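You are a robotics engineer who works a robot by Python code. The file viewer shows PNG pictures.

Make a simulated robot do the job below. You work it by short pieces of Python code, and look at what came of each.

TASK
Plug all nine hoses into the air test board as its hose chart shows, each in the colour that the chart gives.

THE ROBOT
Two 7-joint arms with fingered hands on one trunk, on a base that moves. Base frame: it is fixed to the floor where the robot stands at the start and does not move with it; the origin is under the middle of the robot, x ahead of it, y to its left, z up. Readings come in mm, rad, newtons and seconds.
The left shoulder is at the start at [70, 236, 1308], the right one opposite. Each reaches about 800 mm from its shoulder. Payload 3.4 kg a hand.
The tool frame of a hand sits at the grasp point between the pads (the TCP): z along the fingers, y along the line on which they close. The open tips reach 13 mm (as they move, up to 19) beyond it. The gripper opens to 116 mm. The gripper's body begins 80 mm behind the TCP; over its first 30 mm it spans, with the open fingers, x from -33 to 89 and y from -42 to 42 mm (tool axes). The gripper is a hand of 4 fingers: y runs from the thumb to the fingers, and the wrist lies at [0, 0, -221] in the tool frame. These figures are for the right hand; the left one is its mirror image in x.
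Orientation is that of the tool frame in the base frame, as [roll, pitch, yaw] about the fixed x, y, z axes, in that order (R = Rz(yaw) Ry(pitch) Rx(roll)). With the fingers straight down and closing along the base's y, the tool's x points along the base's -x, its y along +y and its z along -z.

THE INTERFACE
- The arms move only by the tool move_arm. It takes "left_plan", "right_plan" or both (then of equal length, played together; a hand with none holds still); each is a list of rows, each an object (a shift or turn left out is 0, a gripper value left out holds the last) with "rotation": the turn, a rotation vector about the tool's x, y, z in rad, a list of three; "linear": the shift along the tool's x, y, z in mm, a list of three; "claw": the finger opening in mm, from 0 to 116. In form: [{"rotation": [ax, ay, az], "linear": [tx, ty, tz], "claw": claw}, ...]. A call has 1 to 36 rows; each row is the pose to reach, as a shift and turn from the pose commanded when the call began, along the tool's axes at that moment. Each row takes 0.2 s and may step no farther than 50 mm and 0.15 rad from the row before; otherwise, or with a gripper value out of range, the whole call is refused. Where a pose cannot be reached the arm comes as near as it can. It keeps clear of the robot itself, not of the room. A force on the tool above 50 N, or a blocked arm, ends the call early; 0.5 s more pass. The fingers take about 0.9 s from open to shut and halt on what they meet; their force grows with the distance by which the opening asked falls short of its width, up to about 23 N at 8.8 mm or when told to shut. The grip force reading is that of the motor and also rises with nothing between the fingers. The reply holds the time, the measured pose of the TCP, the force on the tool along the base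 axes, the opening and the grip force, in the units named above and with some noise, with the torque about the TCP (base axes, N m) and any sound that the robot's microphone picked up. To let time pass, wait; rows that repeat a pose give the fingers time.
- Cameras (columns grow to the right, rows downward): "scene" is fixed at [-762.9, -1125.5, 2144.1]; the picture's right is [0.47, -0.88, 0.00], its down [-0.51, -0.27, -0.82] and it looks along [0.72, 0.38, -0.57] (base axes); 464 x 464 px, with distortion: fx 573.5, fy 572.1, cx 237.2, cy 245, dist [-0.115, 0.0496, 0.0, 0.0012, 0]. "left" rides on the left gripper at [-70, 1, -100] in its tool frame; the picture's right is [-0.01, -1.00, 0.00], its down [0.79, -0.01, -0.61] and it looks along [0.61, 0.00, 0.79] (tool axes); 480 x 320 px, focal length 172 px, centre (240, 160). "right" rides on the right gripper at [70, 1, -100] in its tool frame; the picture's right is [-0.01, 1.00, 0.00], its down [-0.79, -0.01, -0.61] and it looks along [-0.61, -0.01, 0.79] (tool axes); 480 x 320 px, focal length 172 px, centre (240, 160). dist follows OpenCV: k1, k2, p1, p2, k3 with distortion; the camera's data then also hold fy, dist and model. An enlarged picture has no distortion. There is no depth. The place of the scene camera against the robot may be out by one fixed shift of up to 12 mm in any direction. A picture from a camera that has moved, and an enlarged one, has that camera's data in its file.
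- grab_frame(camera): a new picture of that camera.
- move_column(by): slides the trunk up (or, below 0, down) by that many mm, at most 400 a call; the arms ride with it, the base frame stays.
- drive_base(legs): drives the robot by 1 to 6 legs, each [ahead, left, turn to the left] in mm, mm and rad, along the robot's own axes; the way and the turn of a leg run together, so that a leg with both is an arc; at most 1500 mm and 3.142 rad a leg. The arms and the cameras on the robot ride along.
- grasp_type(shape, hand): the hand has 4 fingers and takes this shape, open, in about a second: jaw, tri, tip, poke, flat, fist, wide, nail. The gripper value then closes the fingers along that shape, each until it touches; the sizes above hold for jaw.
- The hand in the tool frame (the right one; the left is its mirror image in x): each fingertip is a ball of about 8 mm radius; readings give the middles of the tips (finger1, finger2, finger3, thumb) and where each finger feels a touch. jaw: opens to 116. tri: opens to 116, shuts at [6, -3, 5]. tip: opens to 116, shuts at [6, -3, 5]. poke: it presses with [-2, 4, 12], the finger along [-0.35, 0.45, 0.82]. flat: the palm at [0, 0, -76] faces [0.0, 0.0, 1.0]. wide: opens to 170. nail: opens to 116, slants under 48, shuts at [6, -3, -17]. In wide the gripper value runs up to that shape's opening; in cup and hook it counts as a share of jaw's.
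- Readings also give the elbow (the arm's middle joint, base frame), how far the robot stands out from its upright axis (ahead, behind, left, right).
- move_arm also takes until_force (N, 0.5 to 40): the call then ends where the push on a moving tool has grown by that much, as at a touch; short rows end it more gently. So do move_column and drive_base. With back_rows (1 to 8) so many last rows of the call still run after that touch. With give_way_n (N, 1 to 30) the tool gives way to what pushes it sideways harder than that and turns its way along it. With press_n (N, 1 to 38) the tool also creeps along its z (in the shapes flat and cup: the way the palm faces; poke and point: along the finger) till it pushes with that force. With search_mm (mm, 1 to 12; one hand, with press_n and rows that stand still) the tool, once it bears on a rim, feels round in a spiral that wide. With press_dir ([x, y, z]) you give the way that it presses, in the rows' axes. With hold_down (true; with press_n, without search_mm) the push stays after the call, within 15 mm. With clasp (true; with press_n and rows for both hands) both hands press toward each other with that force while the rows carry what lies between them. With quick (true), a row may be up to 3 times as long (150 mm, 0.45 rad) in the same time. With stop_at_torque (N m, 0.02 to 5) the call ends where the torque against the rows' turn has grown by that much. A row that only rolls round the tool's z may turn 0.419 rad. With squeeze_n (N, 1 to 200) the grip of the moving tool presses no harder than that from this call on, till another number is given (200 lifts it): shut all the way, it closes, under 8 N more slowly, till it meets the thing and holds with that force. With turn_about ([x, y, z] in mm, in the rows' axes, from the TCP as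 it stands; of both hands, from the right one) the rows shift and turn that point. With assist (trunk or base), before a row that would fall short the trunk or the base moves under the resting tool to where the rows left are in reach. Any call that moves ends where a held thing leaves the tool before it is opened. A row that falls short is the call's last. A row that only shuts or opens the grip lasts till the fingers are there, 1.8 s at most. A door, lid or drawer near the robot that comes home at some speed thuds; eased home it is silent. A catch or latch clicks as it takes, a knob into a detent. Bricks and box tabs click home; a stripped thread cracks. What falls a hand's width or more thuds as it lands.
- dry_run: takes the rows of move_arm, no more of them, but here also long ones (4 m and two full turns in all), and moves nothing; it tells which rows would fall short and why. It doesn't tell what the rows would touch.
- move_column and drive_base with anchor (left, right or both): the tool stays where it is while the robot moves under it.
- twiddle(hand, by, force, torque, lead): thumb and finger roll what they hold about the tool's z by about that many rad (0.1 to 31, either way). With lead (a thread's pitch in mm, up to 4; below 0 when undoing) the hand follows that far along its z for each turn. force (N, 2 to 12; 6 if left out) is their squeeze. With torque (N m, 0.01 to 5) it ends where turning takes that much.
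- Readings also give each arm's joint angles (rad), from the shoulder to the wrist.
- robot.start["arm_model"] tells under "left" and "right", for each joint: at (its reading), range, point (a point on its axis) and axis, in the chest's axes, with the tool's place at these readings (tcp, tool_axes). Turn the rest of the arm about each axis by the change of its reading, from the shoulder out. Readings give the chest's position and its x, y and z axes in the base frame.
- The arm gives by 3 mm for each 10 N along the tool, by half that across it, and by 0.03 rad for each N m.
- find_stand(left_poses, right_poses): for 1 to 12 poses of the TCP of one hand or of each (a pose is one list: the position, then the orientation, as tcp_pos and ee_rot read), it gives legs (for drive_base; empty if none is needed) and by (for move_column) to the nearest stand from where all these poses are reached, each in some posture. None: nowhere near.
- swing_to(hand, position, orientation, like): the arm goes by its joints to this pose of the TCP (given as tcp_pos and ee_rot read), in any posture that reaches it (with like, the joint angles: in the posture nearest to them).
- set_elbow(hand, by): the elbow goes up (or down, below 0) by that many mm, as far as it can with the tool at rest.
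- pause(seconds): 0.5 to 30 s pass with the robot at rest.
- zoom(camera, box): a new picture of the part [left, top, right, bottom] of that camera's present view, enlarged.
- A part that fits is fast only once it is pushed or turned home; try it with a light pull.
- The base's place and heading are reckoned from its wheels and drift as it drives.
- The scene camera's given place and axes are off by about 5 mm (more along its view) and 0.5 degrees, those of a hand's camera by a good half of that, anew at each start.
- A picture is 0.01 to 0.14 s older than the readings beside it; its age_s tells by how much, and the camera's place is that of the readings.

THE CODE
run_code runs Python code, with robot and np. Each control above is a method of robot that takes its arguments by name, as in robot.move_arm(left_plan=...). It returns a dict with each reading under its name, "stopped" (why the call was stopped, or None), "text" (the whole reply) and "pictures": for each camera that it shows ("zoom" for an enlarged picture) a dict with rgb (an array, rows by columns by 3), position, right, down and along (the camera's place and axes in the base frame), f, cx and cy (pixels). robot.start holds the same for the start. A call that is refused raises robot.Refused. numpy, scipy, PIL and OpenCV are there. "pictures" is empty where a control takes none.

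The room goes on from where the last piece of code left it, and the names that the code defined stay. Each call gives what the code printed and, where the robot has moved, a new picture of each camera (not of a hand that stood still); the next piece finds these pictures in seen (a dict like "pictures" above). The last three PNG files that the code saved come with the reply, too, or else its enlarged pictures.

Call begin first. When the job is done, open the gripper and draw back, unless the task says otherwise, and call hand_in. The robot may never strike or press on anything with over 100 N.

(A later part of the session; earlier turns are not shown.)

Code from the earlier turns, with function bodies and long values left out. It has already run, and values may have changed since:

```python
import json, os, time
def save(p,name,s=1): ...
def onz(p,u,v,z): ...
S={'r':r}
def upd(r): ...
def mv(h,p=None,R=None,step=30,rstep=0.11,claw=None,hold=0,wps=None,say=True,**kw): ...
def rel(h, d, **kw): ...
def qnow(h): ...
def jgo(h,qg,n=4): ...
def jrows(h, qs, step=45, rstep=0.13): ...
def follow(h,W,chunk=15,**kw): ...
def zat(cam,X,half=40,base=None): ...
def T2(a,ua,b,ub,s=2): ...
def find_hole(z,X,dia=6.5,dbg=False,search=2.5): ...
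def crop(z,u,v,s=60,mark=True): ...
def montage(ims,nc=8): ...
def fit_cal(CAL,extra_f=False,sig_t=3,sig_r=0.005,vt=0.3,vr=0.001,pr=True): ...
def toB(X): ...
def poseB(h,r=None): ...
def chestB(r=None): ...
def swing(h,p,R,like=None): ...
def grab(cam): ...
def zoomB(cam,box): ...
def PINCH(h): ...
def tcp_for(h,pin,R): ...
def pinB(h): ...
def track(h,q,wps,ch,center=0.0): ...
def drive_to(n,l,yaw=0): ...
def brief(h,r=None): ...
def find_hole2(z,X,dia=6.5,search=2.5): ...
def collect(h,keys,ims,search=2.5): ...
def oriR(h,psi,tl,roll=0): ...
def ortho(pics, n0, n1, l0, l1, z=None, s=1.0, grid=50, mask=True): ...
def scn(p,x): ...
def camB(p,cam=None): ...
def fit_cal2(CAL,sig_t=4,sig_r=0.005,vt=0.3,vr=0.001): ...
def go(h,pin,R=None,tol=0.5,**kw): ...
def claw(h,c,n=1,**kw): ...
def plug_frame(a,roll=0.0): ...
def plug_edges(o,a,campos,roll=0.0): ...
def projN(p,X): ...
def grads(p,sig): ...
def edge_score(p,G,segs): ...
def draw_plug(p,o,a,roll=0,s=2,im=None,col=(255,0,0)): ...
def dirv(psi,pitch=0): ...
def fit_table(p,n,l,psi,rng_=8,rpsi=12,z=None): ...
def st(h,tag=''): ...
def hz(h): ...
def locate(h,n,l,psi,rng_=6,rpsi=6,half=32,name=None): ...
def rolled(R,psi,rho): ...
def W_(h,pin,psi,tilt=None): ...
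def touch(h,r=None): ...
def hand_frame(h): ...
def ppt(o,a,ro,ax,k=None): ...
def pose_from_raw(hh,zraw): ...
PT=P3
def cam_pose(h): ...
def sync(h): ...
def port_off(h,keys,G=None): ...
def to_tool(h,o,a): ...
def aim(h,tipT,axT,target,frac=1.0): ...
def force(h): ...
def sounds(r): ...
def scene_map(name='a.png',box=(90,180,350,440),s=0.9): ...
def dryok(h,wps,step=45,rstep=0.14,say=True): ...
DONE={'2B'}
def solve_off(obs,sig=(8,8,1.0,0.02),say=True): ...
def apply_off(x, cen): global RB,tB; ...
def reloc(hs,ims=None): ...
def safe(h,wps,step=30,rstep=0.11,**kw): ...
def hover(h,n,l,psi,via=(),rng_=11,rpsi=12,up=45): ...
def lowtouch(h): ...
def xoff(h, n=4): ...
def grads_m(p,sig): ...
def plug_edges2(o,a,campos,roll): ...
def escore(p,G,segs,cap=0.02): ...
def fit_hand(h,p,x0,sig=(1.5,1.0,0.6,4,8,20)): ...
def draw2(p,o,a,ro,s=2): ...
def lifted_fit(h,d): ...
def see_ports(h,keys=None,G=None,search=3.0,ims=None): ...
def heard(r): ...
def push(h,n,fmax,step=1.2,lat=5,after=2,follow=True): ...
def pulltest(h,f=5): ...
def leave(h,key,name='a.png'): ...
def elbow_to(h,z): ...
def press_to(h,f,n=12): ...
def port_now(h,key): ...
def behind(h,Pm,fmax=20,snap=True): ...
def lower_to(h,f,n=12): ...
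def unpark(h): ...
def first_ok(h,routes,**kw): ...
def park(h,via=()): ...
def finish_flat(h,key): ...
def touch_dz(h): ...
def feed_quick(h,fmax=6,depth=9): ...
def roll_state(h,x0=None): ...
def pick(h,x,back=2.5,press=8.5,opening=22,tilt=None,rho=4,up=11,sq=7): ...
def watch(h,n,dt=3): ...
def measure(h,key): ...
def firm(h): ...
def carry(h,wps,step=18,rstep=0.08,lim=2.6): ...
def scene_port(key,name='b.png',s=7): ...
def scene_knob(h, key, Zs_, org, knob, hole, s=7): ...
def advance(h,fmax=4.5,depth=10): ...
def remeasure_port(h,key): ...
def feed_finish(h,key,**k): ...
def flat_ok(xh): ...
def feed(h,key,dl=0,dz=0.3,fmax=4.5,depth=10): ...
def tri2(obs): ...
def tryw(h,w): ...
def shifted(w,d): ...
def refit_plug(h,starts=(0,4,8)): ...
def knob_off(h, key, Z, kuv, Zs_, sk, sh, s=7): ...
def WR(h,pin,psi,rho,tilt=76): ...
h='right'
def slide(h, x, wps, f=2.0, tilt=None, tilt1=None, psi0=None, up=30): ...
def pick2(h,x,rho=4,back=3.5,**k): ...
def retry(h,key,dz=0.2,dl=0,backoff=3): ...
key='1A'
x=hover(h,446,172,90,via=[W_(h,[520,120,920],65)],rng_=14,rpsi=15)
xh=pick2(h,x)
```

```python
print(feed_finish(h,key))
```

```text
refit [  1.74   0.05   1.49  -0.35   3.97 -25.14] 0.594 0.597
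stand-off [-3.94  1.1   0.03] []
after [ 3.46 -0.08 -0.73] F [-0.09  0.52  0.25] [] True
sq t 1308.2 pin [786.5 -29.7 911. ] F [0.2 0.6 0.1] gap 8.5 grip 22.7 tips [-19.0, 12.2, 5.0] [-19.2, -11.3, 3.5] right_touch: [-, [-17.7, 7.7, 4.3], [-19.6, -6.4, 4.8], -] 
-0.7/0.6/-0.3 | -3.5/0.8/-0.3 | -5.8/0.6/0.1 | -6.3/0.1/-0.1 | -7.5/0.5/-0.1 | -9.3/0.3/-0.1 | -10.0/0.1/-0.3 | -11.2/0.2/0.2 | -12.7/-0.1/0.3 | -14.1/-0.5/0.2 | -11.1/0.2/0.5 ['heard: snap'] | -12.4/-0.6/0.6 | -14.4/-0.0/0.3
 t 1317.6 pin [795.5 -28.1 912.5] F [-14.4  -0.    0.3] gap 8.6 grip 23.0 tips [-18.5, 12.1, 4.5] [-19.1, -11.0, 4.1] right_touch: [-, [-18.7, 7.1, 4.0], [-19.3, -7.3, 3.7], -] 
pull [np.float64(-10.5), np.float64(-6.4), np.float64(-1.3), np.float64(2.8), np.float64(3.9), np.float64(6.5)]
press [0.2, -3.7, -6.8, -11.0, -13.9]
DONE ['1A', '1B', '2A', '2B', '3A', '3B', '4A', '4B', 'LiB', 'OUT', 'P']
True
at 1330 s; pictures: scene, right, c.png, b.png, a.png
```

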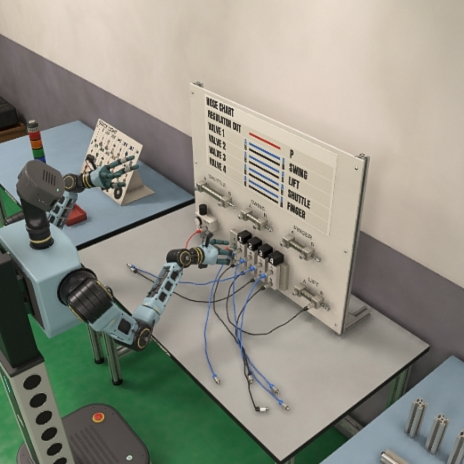

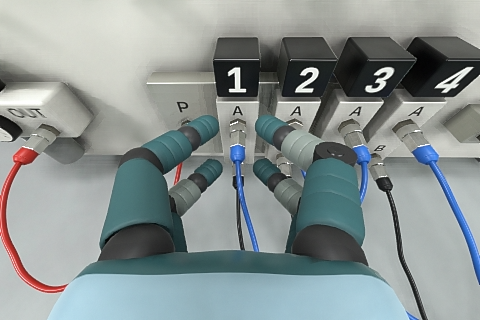

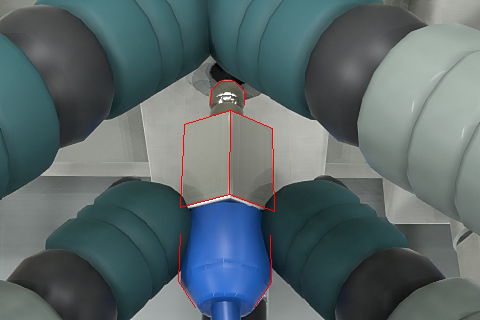

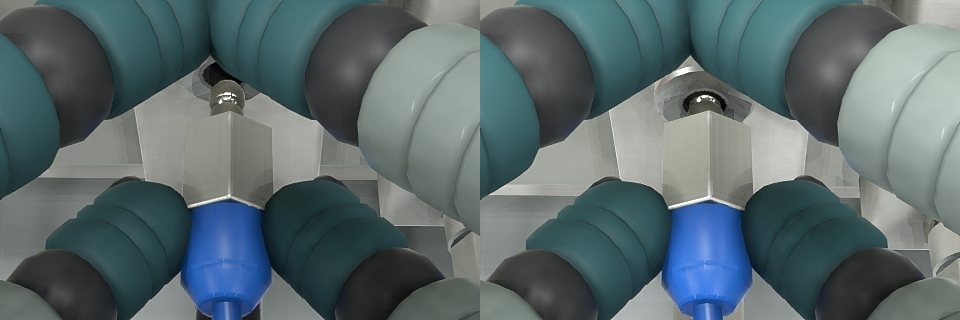

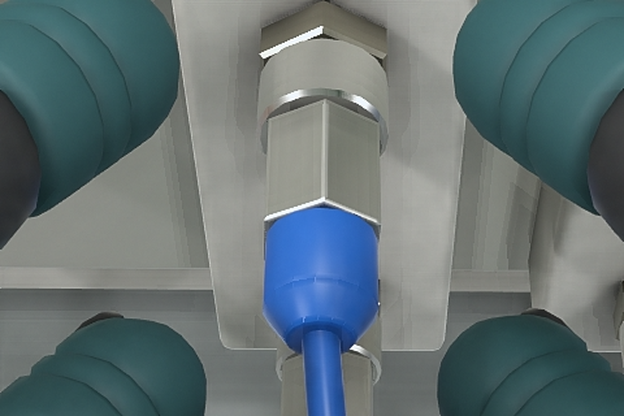

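```python
safe(h,[W_(h,[735,-29,955],3),W_(h,[640,30,1000],30,72)],claw=116,hold=1)
drive_to(110,235)
ims=[]; x=reloc([h],ims); print(chestB()[0])
z=scene_map(s=1.0); save(zoomB('scene',(170,220,330,420)),'b.png',2)
```

```text
right t 1331.9 stop None pin [ 640.2   28.5 1000.2] z [ 0.83  0.47 -0.31] F [0.4 0.6 0. ] gap 115.3 grip 0.1 q [ 0.32  0.11 -0.49  2.15  0.16 -1.11  1.7 ] el [ 271. -217.  892.]
chest [ 110.93  239.16 1142.7 ] yaw -0.473477613689893 None
ports ['ShA'] off [1.99 2.09 0.14] yaw mrad 0.0 sd [3.32 0.71 0.91] 20.0 max px 0.0
[ 109.06  236.04 1143.7 ]
at 1334 s; pictures: scene, right, left, a.png, b.png
```

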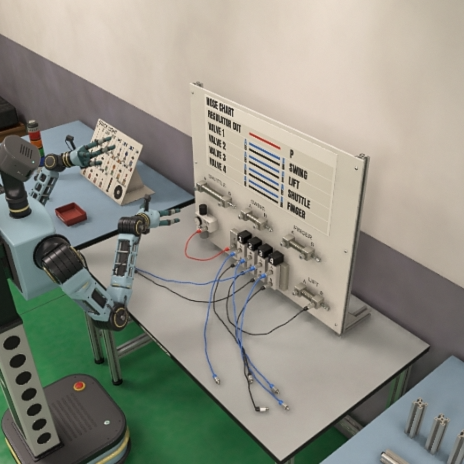

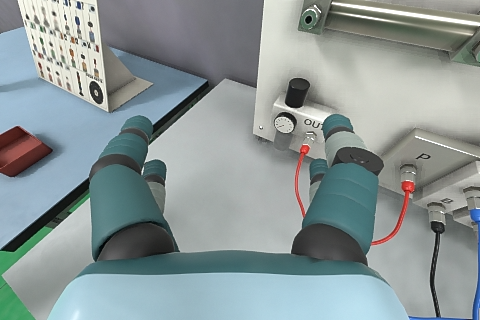

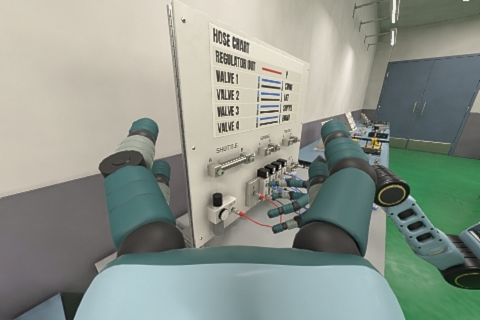

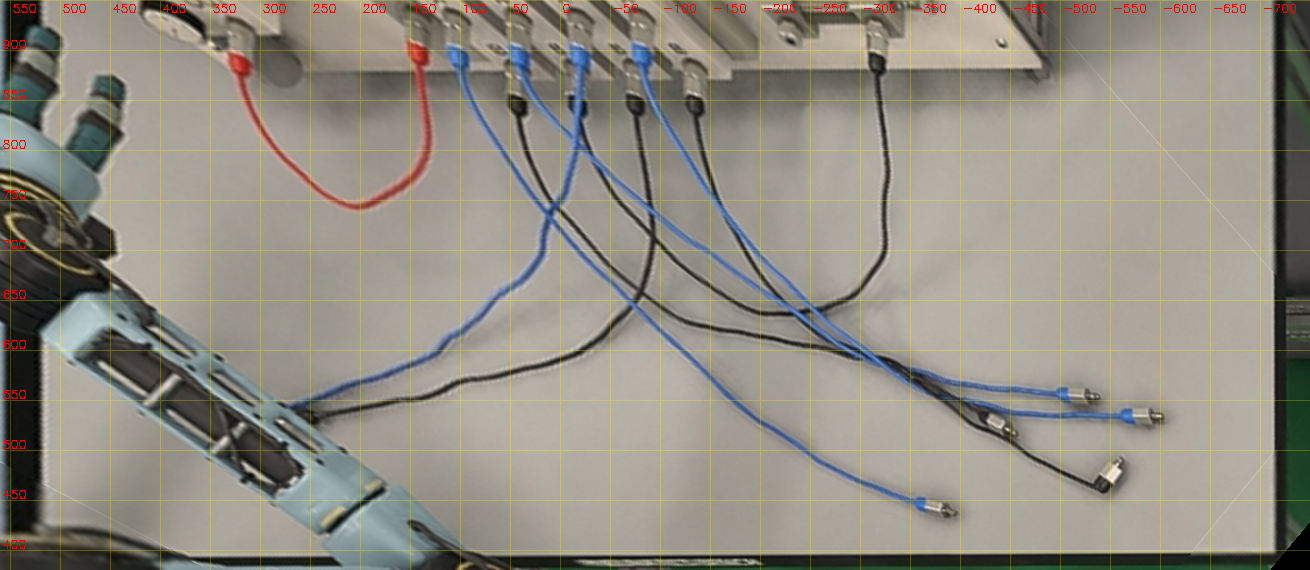

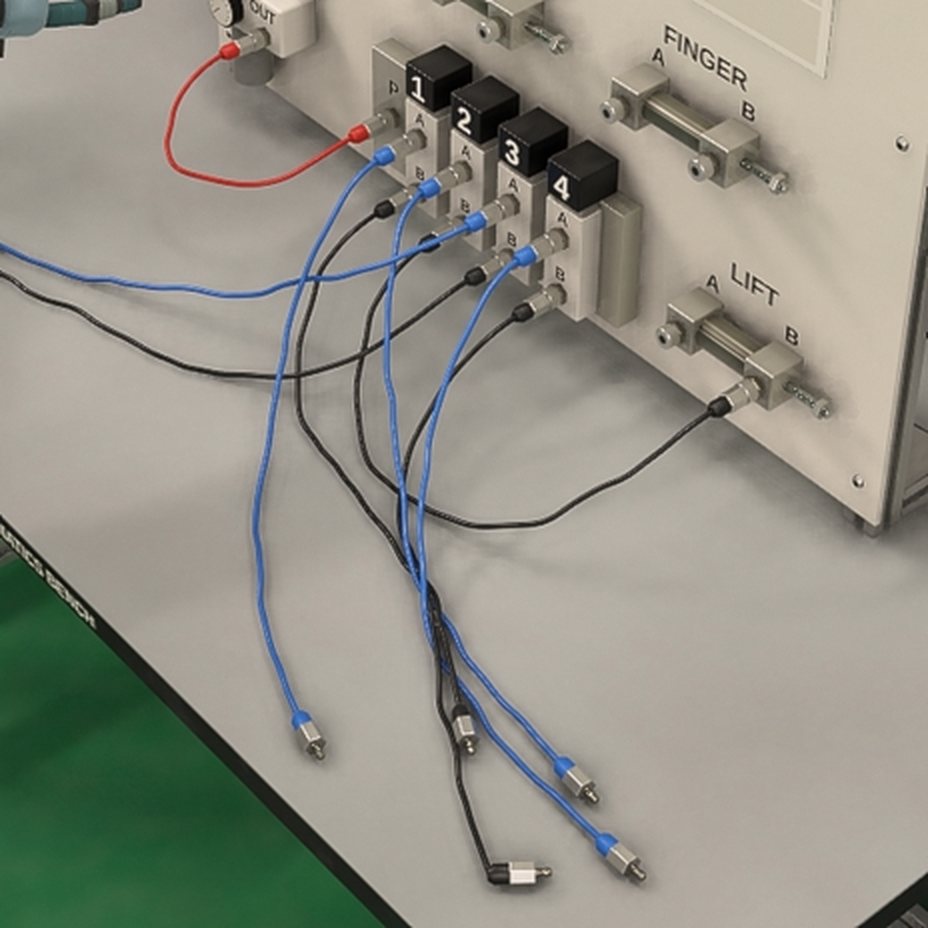

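```python
w=[W_(h,[570,230,920],70,72),W_(h,[537,245,845],100,68)]
print(dryok(h,w+[W_(h,[533,262,792],100,68),W_(h,[490,255,792],90,72)]))
safe(h,w,claw=40,hold=1)
x=locate(h,533,262,100,12,16,45,'a.png'); print(toB(S['r']['right_elbow']))
```

```text
True
right t 1338.1 stop None pin [537.2 244.1 844.7] z [-0.16  0.91 -0.37] F [-0.4 -0.2  0.3] gap 39.6 grip 0.0 q [ 0.44  0.42 -0.6   1.59  1.7  -1.29  0.29] el [305. -99. 921.]
plug [533.27 263.1  100.49] score 0.367
[305.35 -99.39 920.8 ]
at 1339 s; pictures: scene, right, a.png
```

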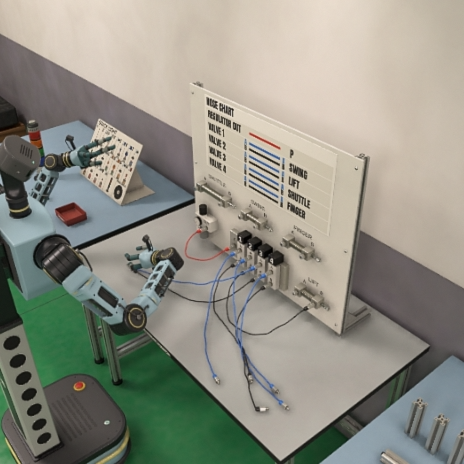

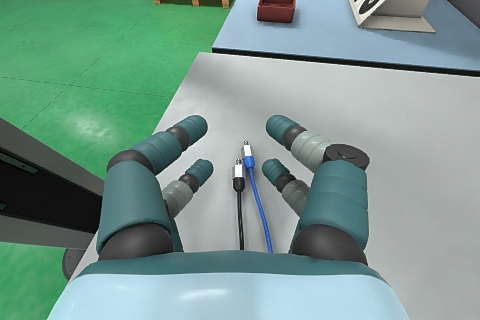

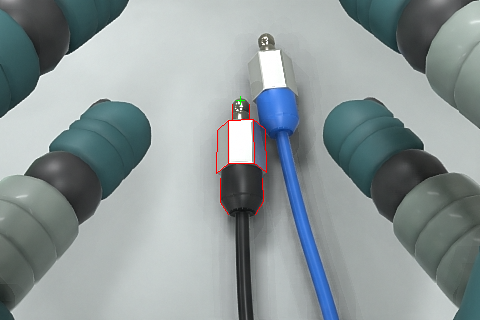

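```python
G=grab(h); a_=onz(G,250,157,786); b_=onz(G,247,143,786); psib=np.degrees(np.arctan2(*(b_-a_)[1::-1])); print(a_,psib)
xk1=slide(h,x,[(510,255,95),(487,232,90)],tilt=70)
os.replace('a.png','b.png')
key='ShA'
x=hover(h,a_[0],a_[1],104,rng_=12,rpsi=15); print(toB(S['r']['right_elbow']))
wS=[W_(h,[560,285,850],90),W_(h,[620,270,950],50),W_(h,[700,245,1030],15),W_(h,PT[key]-[80,0,2],0)]
print(dryok(h,[W_(h,[x[0],x[1],786],x[2])]+wS+[W_(h,PT[key]-[10,0,0],0,62)]))
```

```text
[541.52 295.78 786.  ] 108.37123107274016
on t 1347.5 pin [534.5 264.2 792.5] F [-0.1 -0.   4.2] gap 7.8 grip 0.0 tips [-19.4, 11.8, 5.9] [-19.0, -11.8, 4.9] right_touch: [-, [-22.1, 5.7, 5.6], [-22.0, -5.6, 5.6], -] 
slid t 1350.8 pin [484.7 231.9 793. ] F [0.4 0.5 2.1] gap 8.0 grip 0.0 tips [-19.4, 11.8, 5.9] [-19.8, -12.9, 4.8] right_touch: [-, [-22.0, 6.5, 6.0], [-22.3, -6.4, 6.5], -] 
plug [482.27 230.24  94.33] score 0.339
right t 1354.7 stop None pin [545.4 282.3 832.4] z [-0.24  0.94 -0.23] F [-0.4  0.4 -0.1] gap 30.1 grip 0.1 q [ 0.49  0.26 -0.62  1.33  1.8  -1.34  0.1 ] el [322. -58. 923.]
plug [539.25 283.42  89.28] score 0.337
[320.37 -58.72 919.  ]
True
at 1355 s; pictures: scene, right, b.png, a.png
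```

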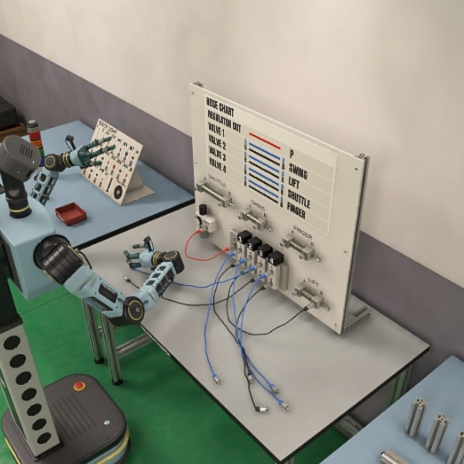

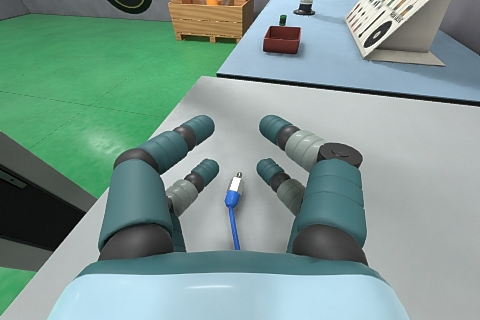

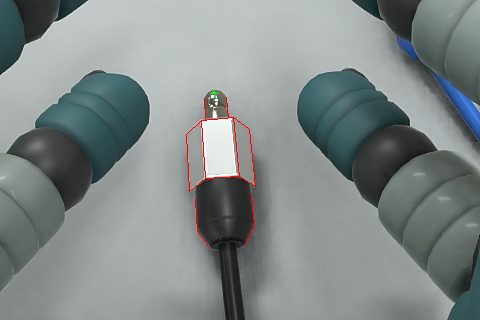

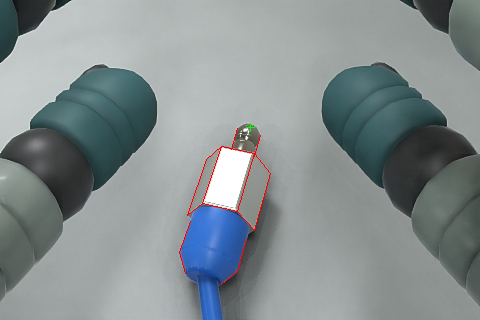

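```python
mv(h,*W_(h,[x[0],x[1]-10,815],x[2]),hold=1,say=False); x=locate(h,x[0],x[1],x[2],8,10,36)
xh=pick2(h,x); print(xh,flat_ok(xh))
if flat_ok(xh):
    os.replace('a.png','b.png')
    wS=[W_(h,[560,275,850],80),W_(h,[630,255,950],45),W_(h,PT[key]-[84,0,4],0)]
    ok=carry(h,wS); print(ok)
    if ok: print(measure(h,key))
```

```text
plug [539.08 283.51  89.45] score 0.323
refit [538.42 284.15  89.34] 0.349
down t 1363.3 pin [541.4 281.2 788. ] F [-0.6 -0.5  8.9] gap 22.1 grip 0.0 tips [-19.1, 19.3, 3.5] [-18.5, -19.0, 5.0] right_touch: [-, [-23.2, 20.3, 12.5], -, -] 
closed t 1364.5 pin [542.  280.3 787.4] F [ 2.  -0.2  9.7] gap 10.3 grip 0.2 tips [-18.7, 15.8, 5.1] [-19.0, -12.7, 4.4] right_touch: [-, [-22.4, 15.8, 8.6], [-20.0, -6.5, 5.0], -] 
offset -0.3874999999999993
 t 1369.5 pin [538.8 280.1 793.3] F [ 0.1 -0.2  0.1] gap 8.1 grip 6.7 tips [-19.2, 13.2, 5.5] [-18.8, -12.8, 5.4] right_touch: [-, [-19.1, 6.7, 4.8], [-19.6, -7.0, 4.8], -] 
   in hand [  1.07   0.14   0.08   4.69   0.08 -17.37]
 t 1372.5 pin [538.8 280.1 793.3] F [-0.1 -0.1 -0.3] gap 8.1 grip 7.0 tips [-19.2, 13.2, 5.5] [-18.8, -12.8, 5.4] right_touch: [-, [-19.1, 6.8, 4.5], [-20.8, -7.3, 5.5], -] 
   in hand [ 1.3   0.04 -0.15  4.64 -0.   31.49]
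[ 1.3   0.04 -0.15  4.64 -0.   31.49] True
  at [561. 275. 850.] F [0.2 0.1 0.4] dz 0.0 [-18.2, 6.9, 4.3] [-19.8, -7.0, 5.2] [] 
  at [631. 256. 952.] F [ 0.6 -0.5  0.2] dz -0.3999999999999986 [-18.8, 7.0, 3.5] [-20.0, -7.3, 4.7] [] 
  at [ 737.  238. 1052.] F [ 0.4 -0.1 -0.5] dz -0.6999999999999993 [-20.4, 7.2, 5.8] [-19.0, -7.1, 5.3] [] 
True
 t 1379.2 pin [ 737.4  237.7 1051.5] F [-0.   0.1 -0.2] gap 8.1 grip 6.9 tips [-19.0, 13.5, 3.9] [-19.0, -11.9, 3.7] right_touch: [-, [-20.3, 7.5, 4.4], [-19.2, -6.8, 5.1], -] 
ports ['ShA', 'ShB'] off [-3.12 -1.06 -0.24] yaw mrad -6.8 sd [0.31 0.18 0.21] 2.8 max px 0.5
in hand [ 0.93  0.16 -0.2   2.68 10.2  31.37] 0.599
tip-port [-54.99   2.93   1.1 ] axis [0.98 0.05 0.18]
0.5985794218356595
at 1379 s; pictures: scene, right, b.png, c.png, a.png
```

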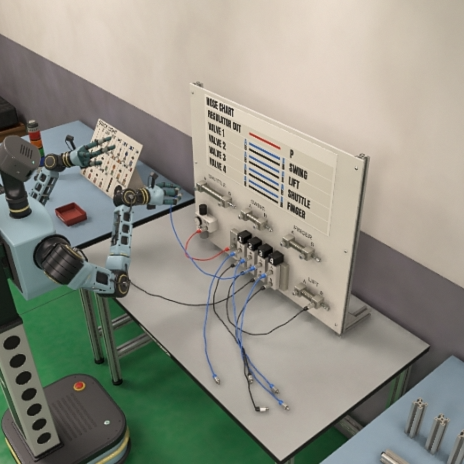

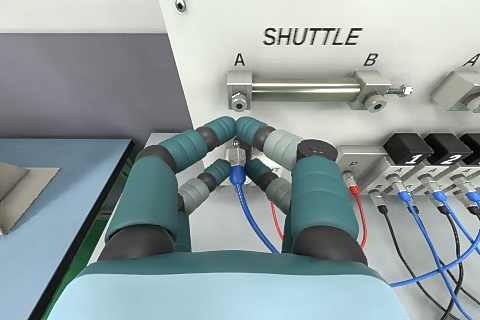

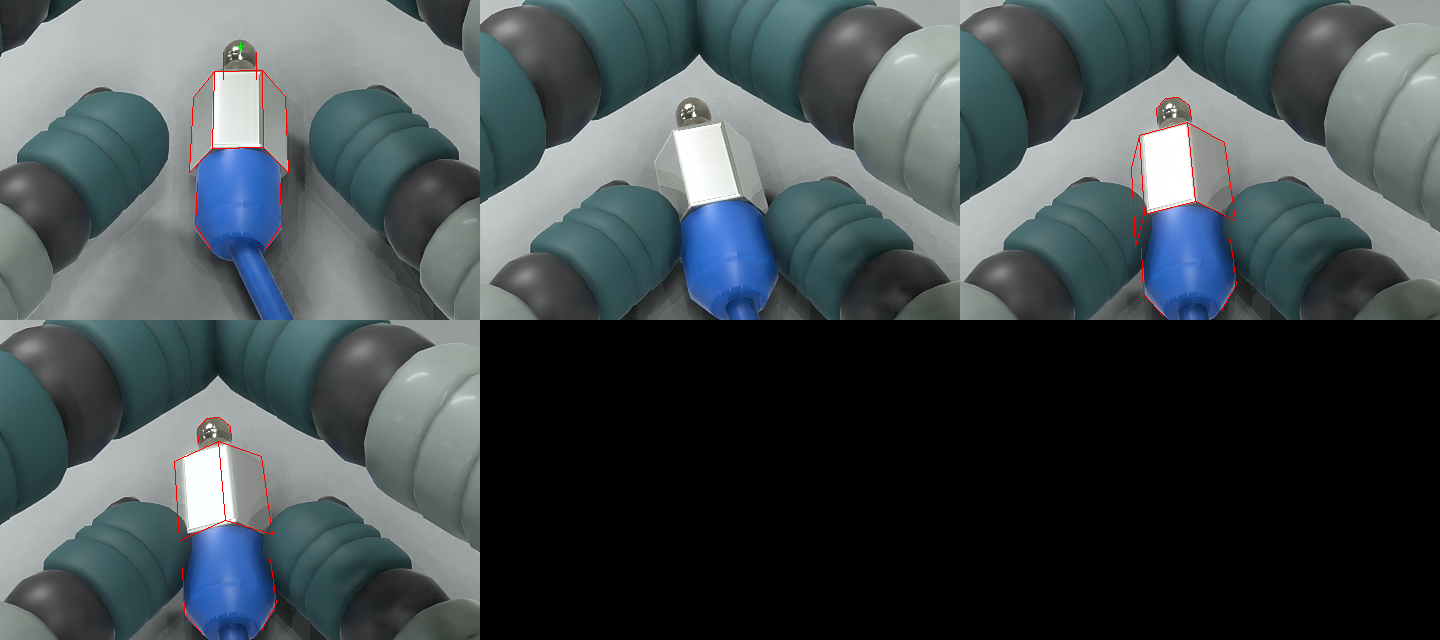

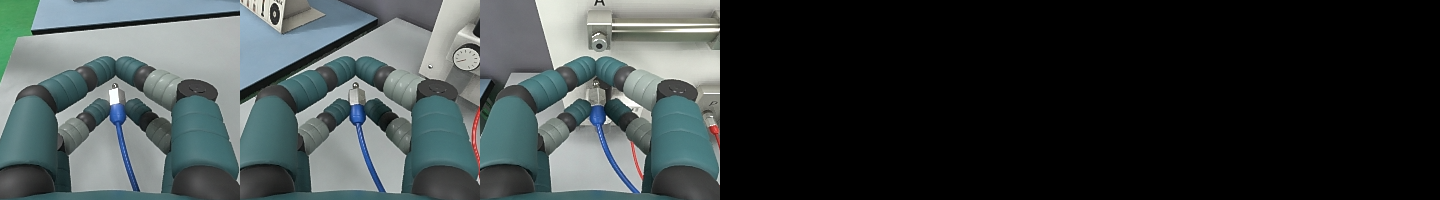

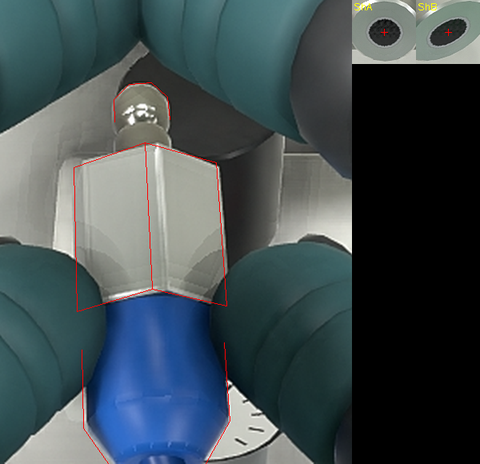

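```python
print(feed_finish(h,key,dz=-0.3))
```

```text
refit [ 0.86  0.12 -0.23  3.1  11.23 32.6 ] 0.628 0.633
stand-off [-6.37 -1.24 -0.57] []
after [ 7.28  0.38 -0.45] F [-0.3  -0.01  0.22] ['heard: thud'] False
sq t 1389.8 pin [ 801.2  236.2 1054.5] F [0.  0.3 0.2] gap 0.0 grip 23.2 tips [-19.0, 5.6, 4.2] [-19.4, -4.9, 3.7] no touch 
0.4/0.1/0.1 | -0.2/0.2/-0.1 | -0.5/-0.1/0.4 | -0.2/0.0/-0.3 | 0.3/0.7/0.3 | -0.2/0.2/-0.4 | 0.1/0.1/0.1 | -0.9/0.1/-0.2 | -2.9/0.9/-0.8 | -6.0/0.1/-1.5 | -7.9/-0.4/-0.0 | -11.0/-0.1/0.1 | -16.0/-0.5/-3.1 | -18.4/-0.9/-3.2 | -18.7/-1.2/-2.8 | -20.1/-1.3/-3.7
 t 1401.1 pin [ 810.3  238.3 1055.2] F [-20.1  -1.3  -3.7] gap 0.0 grip 22.9 tips [-19.0, 5.6, 4.2] [-19.4, -4.9, 3.7] no touch 
False
at 1401 s; pictures: scene, right, c.png, b.png, a.png
```

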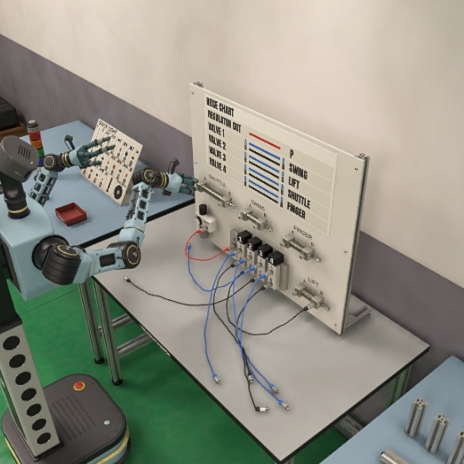

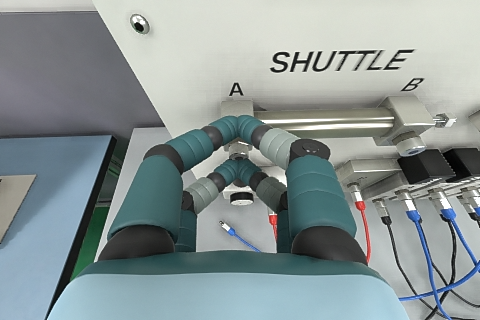

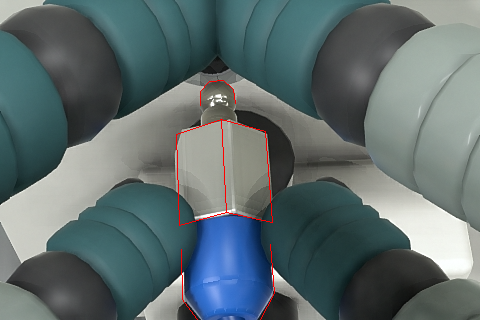

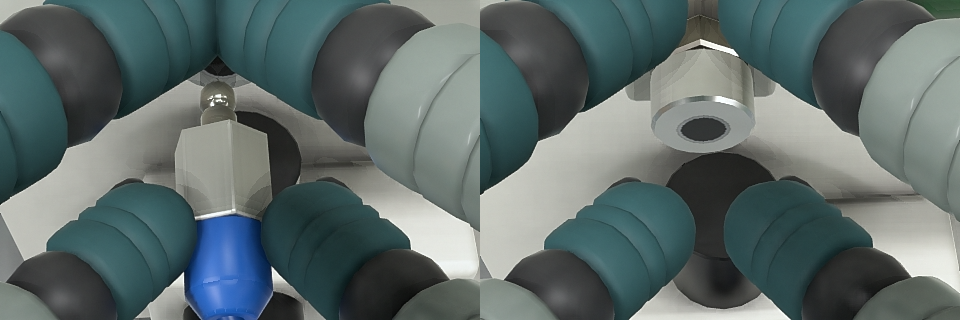

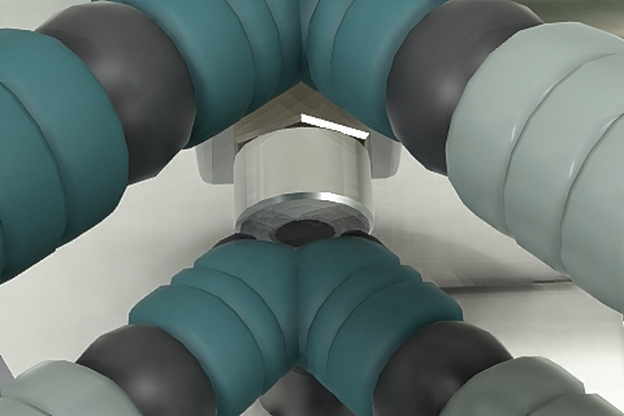

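```python
rel(h,[-15,0,0],step=5,hold=1,say=False); st(h)
def holding(h): return touch_dz(h) is not None
def feed_finish(h,key,**k):
    dd=feed(h,key,**k)
    if dd is not None and dd[0]>3.0 and holding(h) and S['r']['stopped'] is None and abs(S['xh2'][5])>18 and dd[0]<6.5:
        os.replace('a.png','b.png'); return finish_flat(h,key)
_ff=finish_flat
def finish_flat(h,key):
    if not holding(h): print('not holding'); return False
    claw(h,0,squeeze_n=200); st(h,'sq')
    if not holding(h): print('lost at squeeze'); return False
    sn=push(h,18,19); st(h)
    if sn and pulltest(h):
        press_to(h,13); rel(h,[-3,0,0],hold=1,say=False); DONE.add(key); leave(h,key); print('DONE',sorted(DONE)); return True
    save(hz(h),'a.png',1.3); return False
safe(h,[W_(h,[730,240,1050],0,68),W_(h,[660,230,990],25,66)],claw=116,hold=1)
upd(robot.pause(seconds=0.5)); G=grab(h); save(G,'a.png',2)
save(zoomB('scene',(150,190,280,320)),'b.png',2)
```

```text
t 1402.3 pin [ 804.6  238.3 1053.7] F [0.5 0.2 0.8] gap 0.0 grip 22.9 tips [-19.0, 5.6, 4.2] [-19.4, -4.9, 3.7] no touch 
right t 1404.3 stop None pin [662.2 229.2 991.8] z [ 0.83  0.38 -0.41] F [0.2 0.6 0.4] gap 115.8 grip 0.1 q [ 0.48  0.17 -0.61  2.09  0.11 -1.24  1.92] el [318. -35. 912.]
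at 1405 s; pictures: scene, right, a.png, b.png
```

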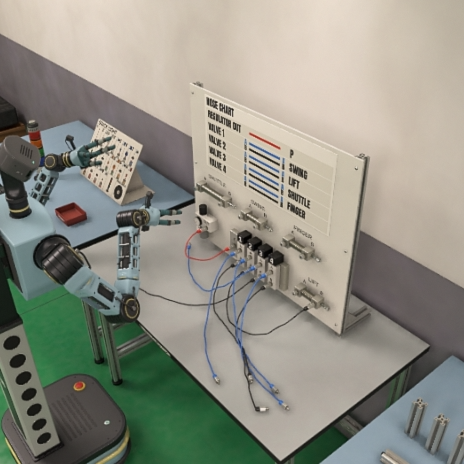

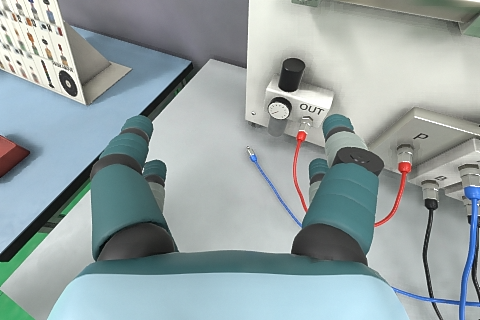

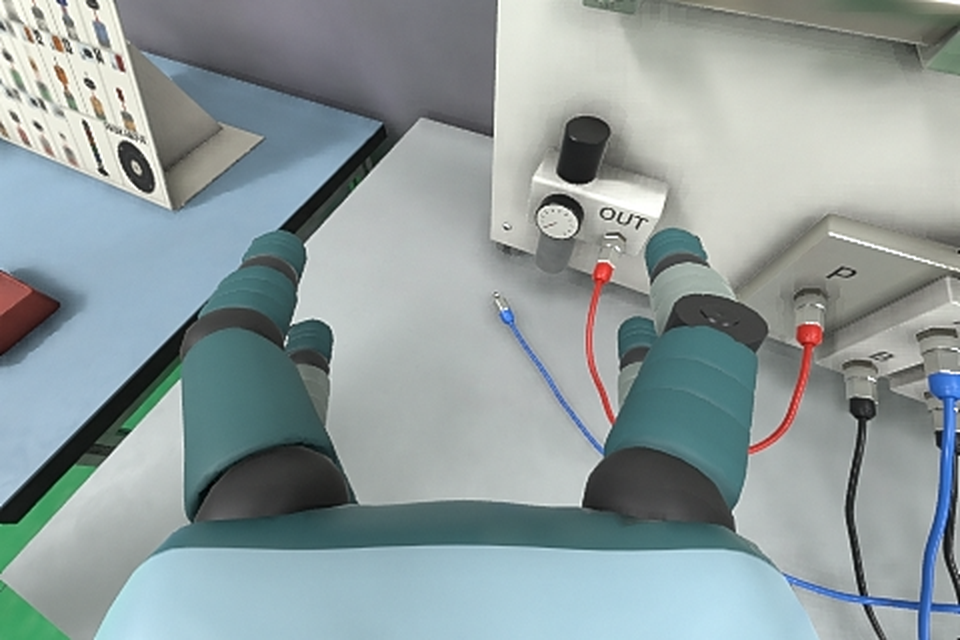

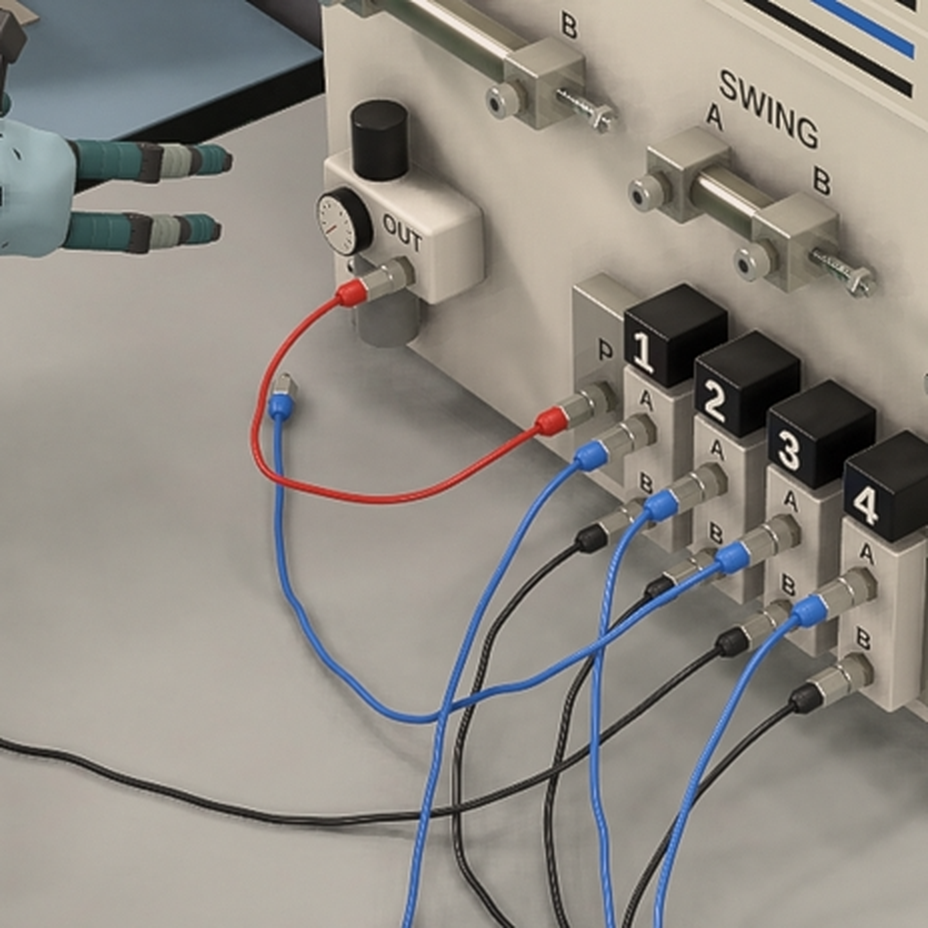

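```python
a_=onz(G,252,155,786); b_=onz(G,248,146,786); psib=np.degrees(np.arctan2(*(b_-a_)[1::-1])); print(a_,psib)
n0,l0=a_[:2]
for ps,tl in [(40,40),(35,45),(30,50)]:
    w=[W_(h,[720,290,920],ps,55),W_(h,[n0-10,l0-5,840],ps,tl),W_(h,[n0,l0,792],ps,tl),W_(h,[740,320,792],50,tl),W_(h,[660,320,792],65,60)]
    print(ps,tl,dryok(h,w))
```

```text
[793.53 259.11 786.  ] 43.91946561969191
40 40 True
35 45 True
30 50 True
at 1405 s; pictures: scene
```

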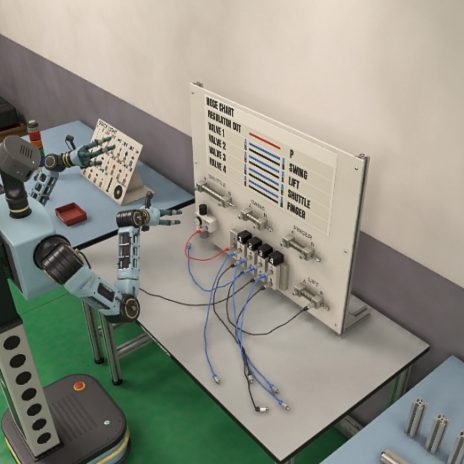

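```python
w=[W_(h,[715,275,930],20,60),W_(h,[765,262,835],20,55)]
print(dryok(h,w+[W_(h,[793,259,792],20,55),W_(h,[720,285,792],40,62),W_(h,[650,272,792],58,70)]))
claw(h,30); safe(h,w,hold=1,step=20,until_force=6)
x=locate(h,n0,l0,psib,10,16,40,'a.png')
save(zoomB('scene',(130,170,260,300)),'b.png',2)
```

```text
True
right t 1415.4 stop None pin [764.  262.1 833.6] z [ 0.77  0.29 -0.57] F [-0.6  0.2  0.3] gap 29.4 grip 0.0 q [ 0.63 -0.03 -0.67  1.28  0.04 -0.88  1.96] el [353.  24. 937.]
plug [791.86 257.68  48.24] score 0.307
at 1416 s; pictures: scene, right, a.png, b.png
```

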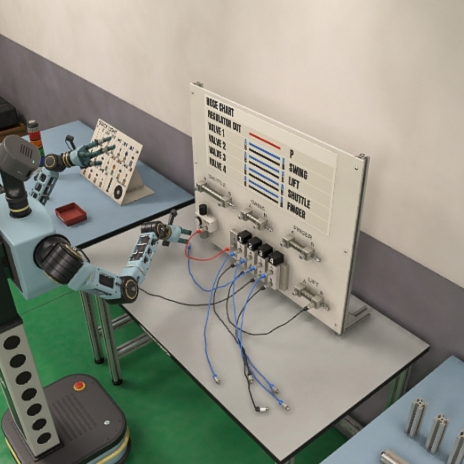

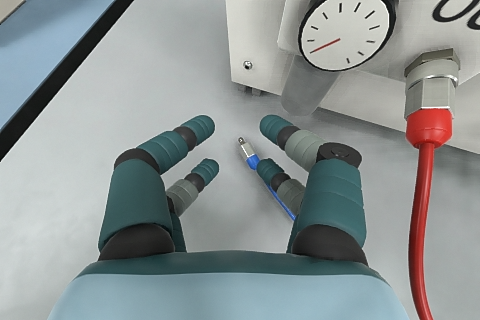

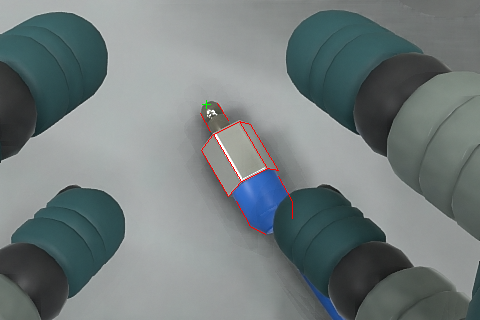

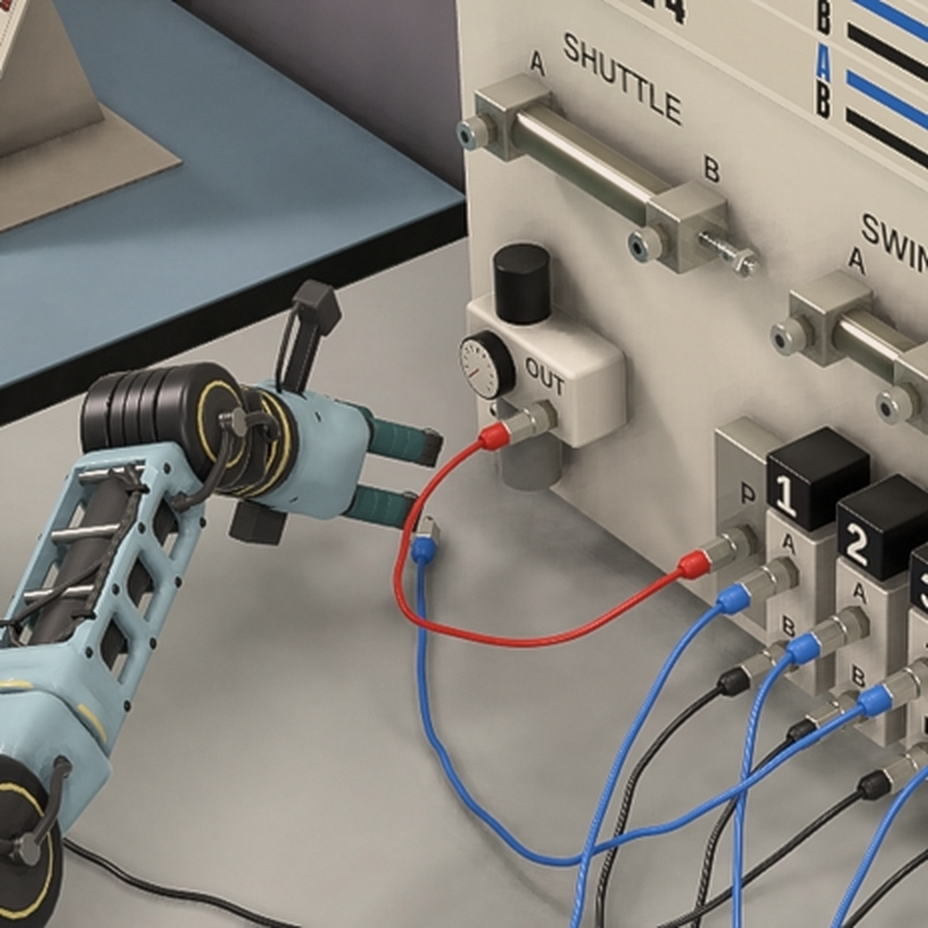

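```python
x=slide(h,x,[(770,275,28),(715,285,42),(650,272,58)],tilt=56,tilt1=70,psi0=26)
save(zoomB('scene',(110,200,260,330)),'b.png',2)
```

```text
on t 1424.2 pin [790.7 257.3 794.5] F [ 0.5 -0.2  2.3] gap 8.3 grip 0.1 tips [-19.5, 12.9, 5.3] [-18.5, -12.6, 4.0] right_touch: [-, [-22.2, 6.9, 5.0], [-20.1, -6.9, 8.7], -] 
slid t 1431.5 pin [652.4 272.  793.2] F [0.3 0.5 1.7] gap 7.9 grip 0.0 tips [-19.5, 12.9, 5.3] [-18.5, -12.6, 4.0] right_touch: [-, [-21.8, 6.2, 5.6], [-22.3, -6.0, 5.6], -] 
plug [652.3  274.55  71.9 ] score 0.322
at 1435 s; pictures: scene, right, a.png, b.png
```

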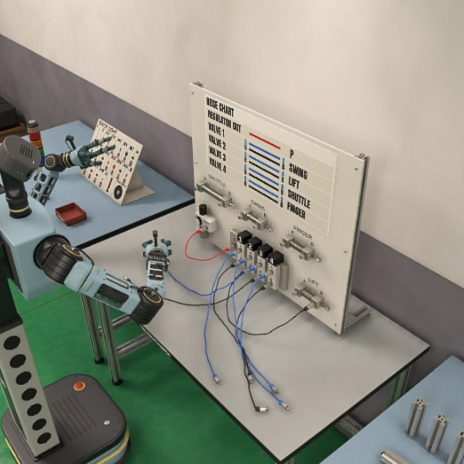

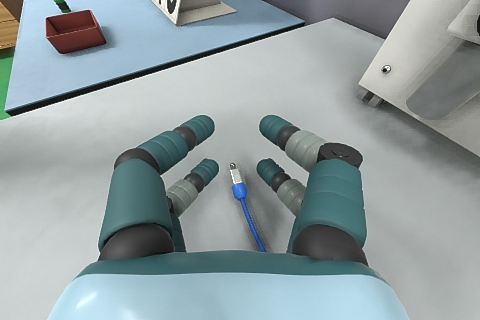

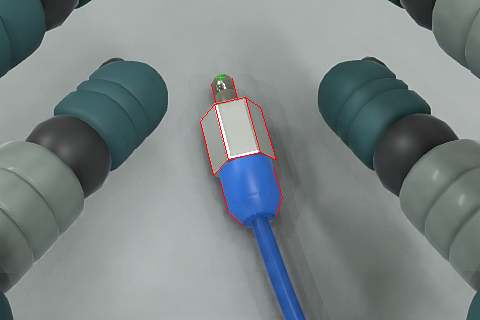

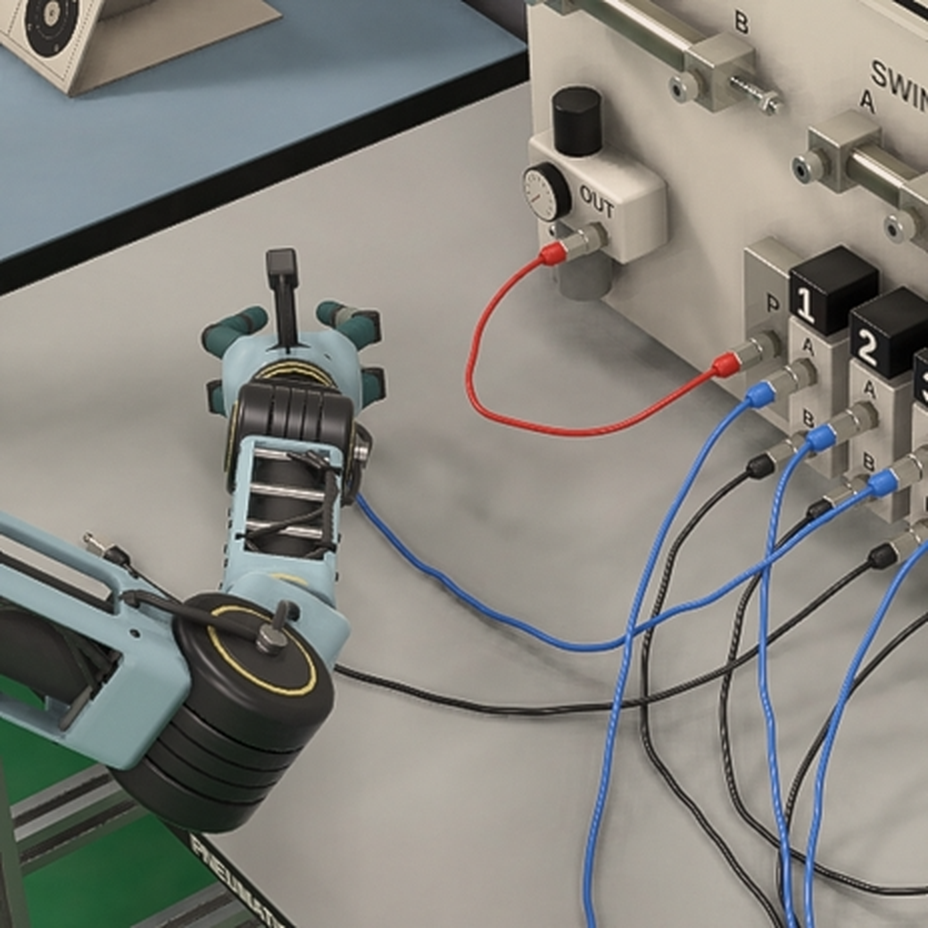

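```python
def carry2(h,wps,step=22,rstep=0.1,lim=2.6):
    if not dryok(h,wps): raise RuntimeError('not reachable')
    ims=[]; ok=True
    for w in wps:
        r=mv(h,*w,step=step,rstep=rstep,hold=1,say=False); d=touch_dz(h)
        sync(h); Z=hz(h)
        if d is None: ims.append(Z['rgb']); ok=False; print('LOST',heard(r)); break
        x0=S['xh'].copy(); x0[5]=0; xh,s_,(o,a,ro)=fit_hand(h,Z,x0,(1.0,0.8,0.7,4,6,60)); 
        if s_>0.45: S['xh']=xh
        print('  t',S['r']['t'],'at',np.round(pinB(h)),'F',np.round(force(h),1),'dz',round(d,1),'xh',xh,round(s_,2),heard(r),r['stopped'] or ''); ims.append(Z['rgb'][40:,130:350])
        if abs(d)>lim or r['stopped'] or np.linalg.norm(force(h))>3: ok=False; break
    save(np.hstack(ims),'c.png',1.3); return ok
mv(h,*W_(h,np.r_[x[:2],815]-10*dirv(x[2]),x[2]),hold=1,say=False); x=locate(h,x[0],x[1],x[2],6,8,36)
xh=pick2(h,x,rho=-4,back=4); print(xh,flat_ok(xh))
if flat_ok(xh):
    os.replace('a.png','b.png')
    ok=carry2(h,[WR(h,[650,270,850],62,-2),WR(h,[660,255,940],38,2)]); print(ok)
```

```text
plug [651.71 274.48  71.73] score 0.311
refit [651.98 275.36  71.78] 0.333
down t 1444.4 pin [652.6 271.8 788. ] F [-1.2 -0.5  8.9] gap 21.2 grip 0.1 tips [-19.3, 19.6, 5.6] [-19.3, -18.3, 4.3] right_touch: [-, -, [-24.1, -20.0, 11.9], -] 
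closed t 1445.6 pin [651.6 272.  786.9] F [-2.5 -0.5  9.3] gap 11.0 grip 6.4 tips [-18.7, 11.6, 4.3] [-19.1, -17.1, 5.6] right_touch: [-, [-19.9, 4.1, 4.8], [-22.3, -15.1, 9.3], -] 
offset -0.4375
 t 1451.2 pin [650.8 271.3 792. ] F [-0.   0.2 -0.2] gap 7.9 grip 6.8 tips [-19.3, 13.1, 4.7] [-18.6, -12.5, 5.2] right_touch: [-, [-20.3, 8.6, 4.1], [-18.2, -7.2, 5.1], -] 
   in hand [ 1.38 -0.75  0.38  1.69 -0.04 26.21]
[ 1.38 -0.75  0.38  1.69 -0.04 26.21] True
  t 1452.3 at [650. 271. 851.] F [-0.1  1.2  0. ] dz -0.5 xh [ 1.24 -0.89  0.41  1.51  1.2  27.39] 0.62 [] 
  t 1454.5 at [660. 256. 939.] F [-0.1 -0.6 -0.1] dz 0.4 xh [ 2.08 -0.62  0.42  2.04  3.91 26.42] 0.66 [] 
True
at 1455 s; pictures: scene, right, b.png, c.png
```

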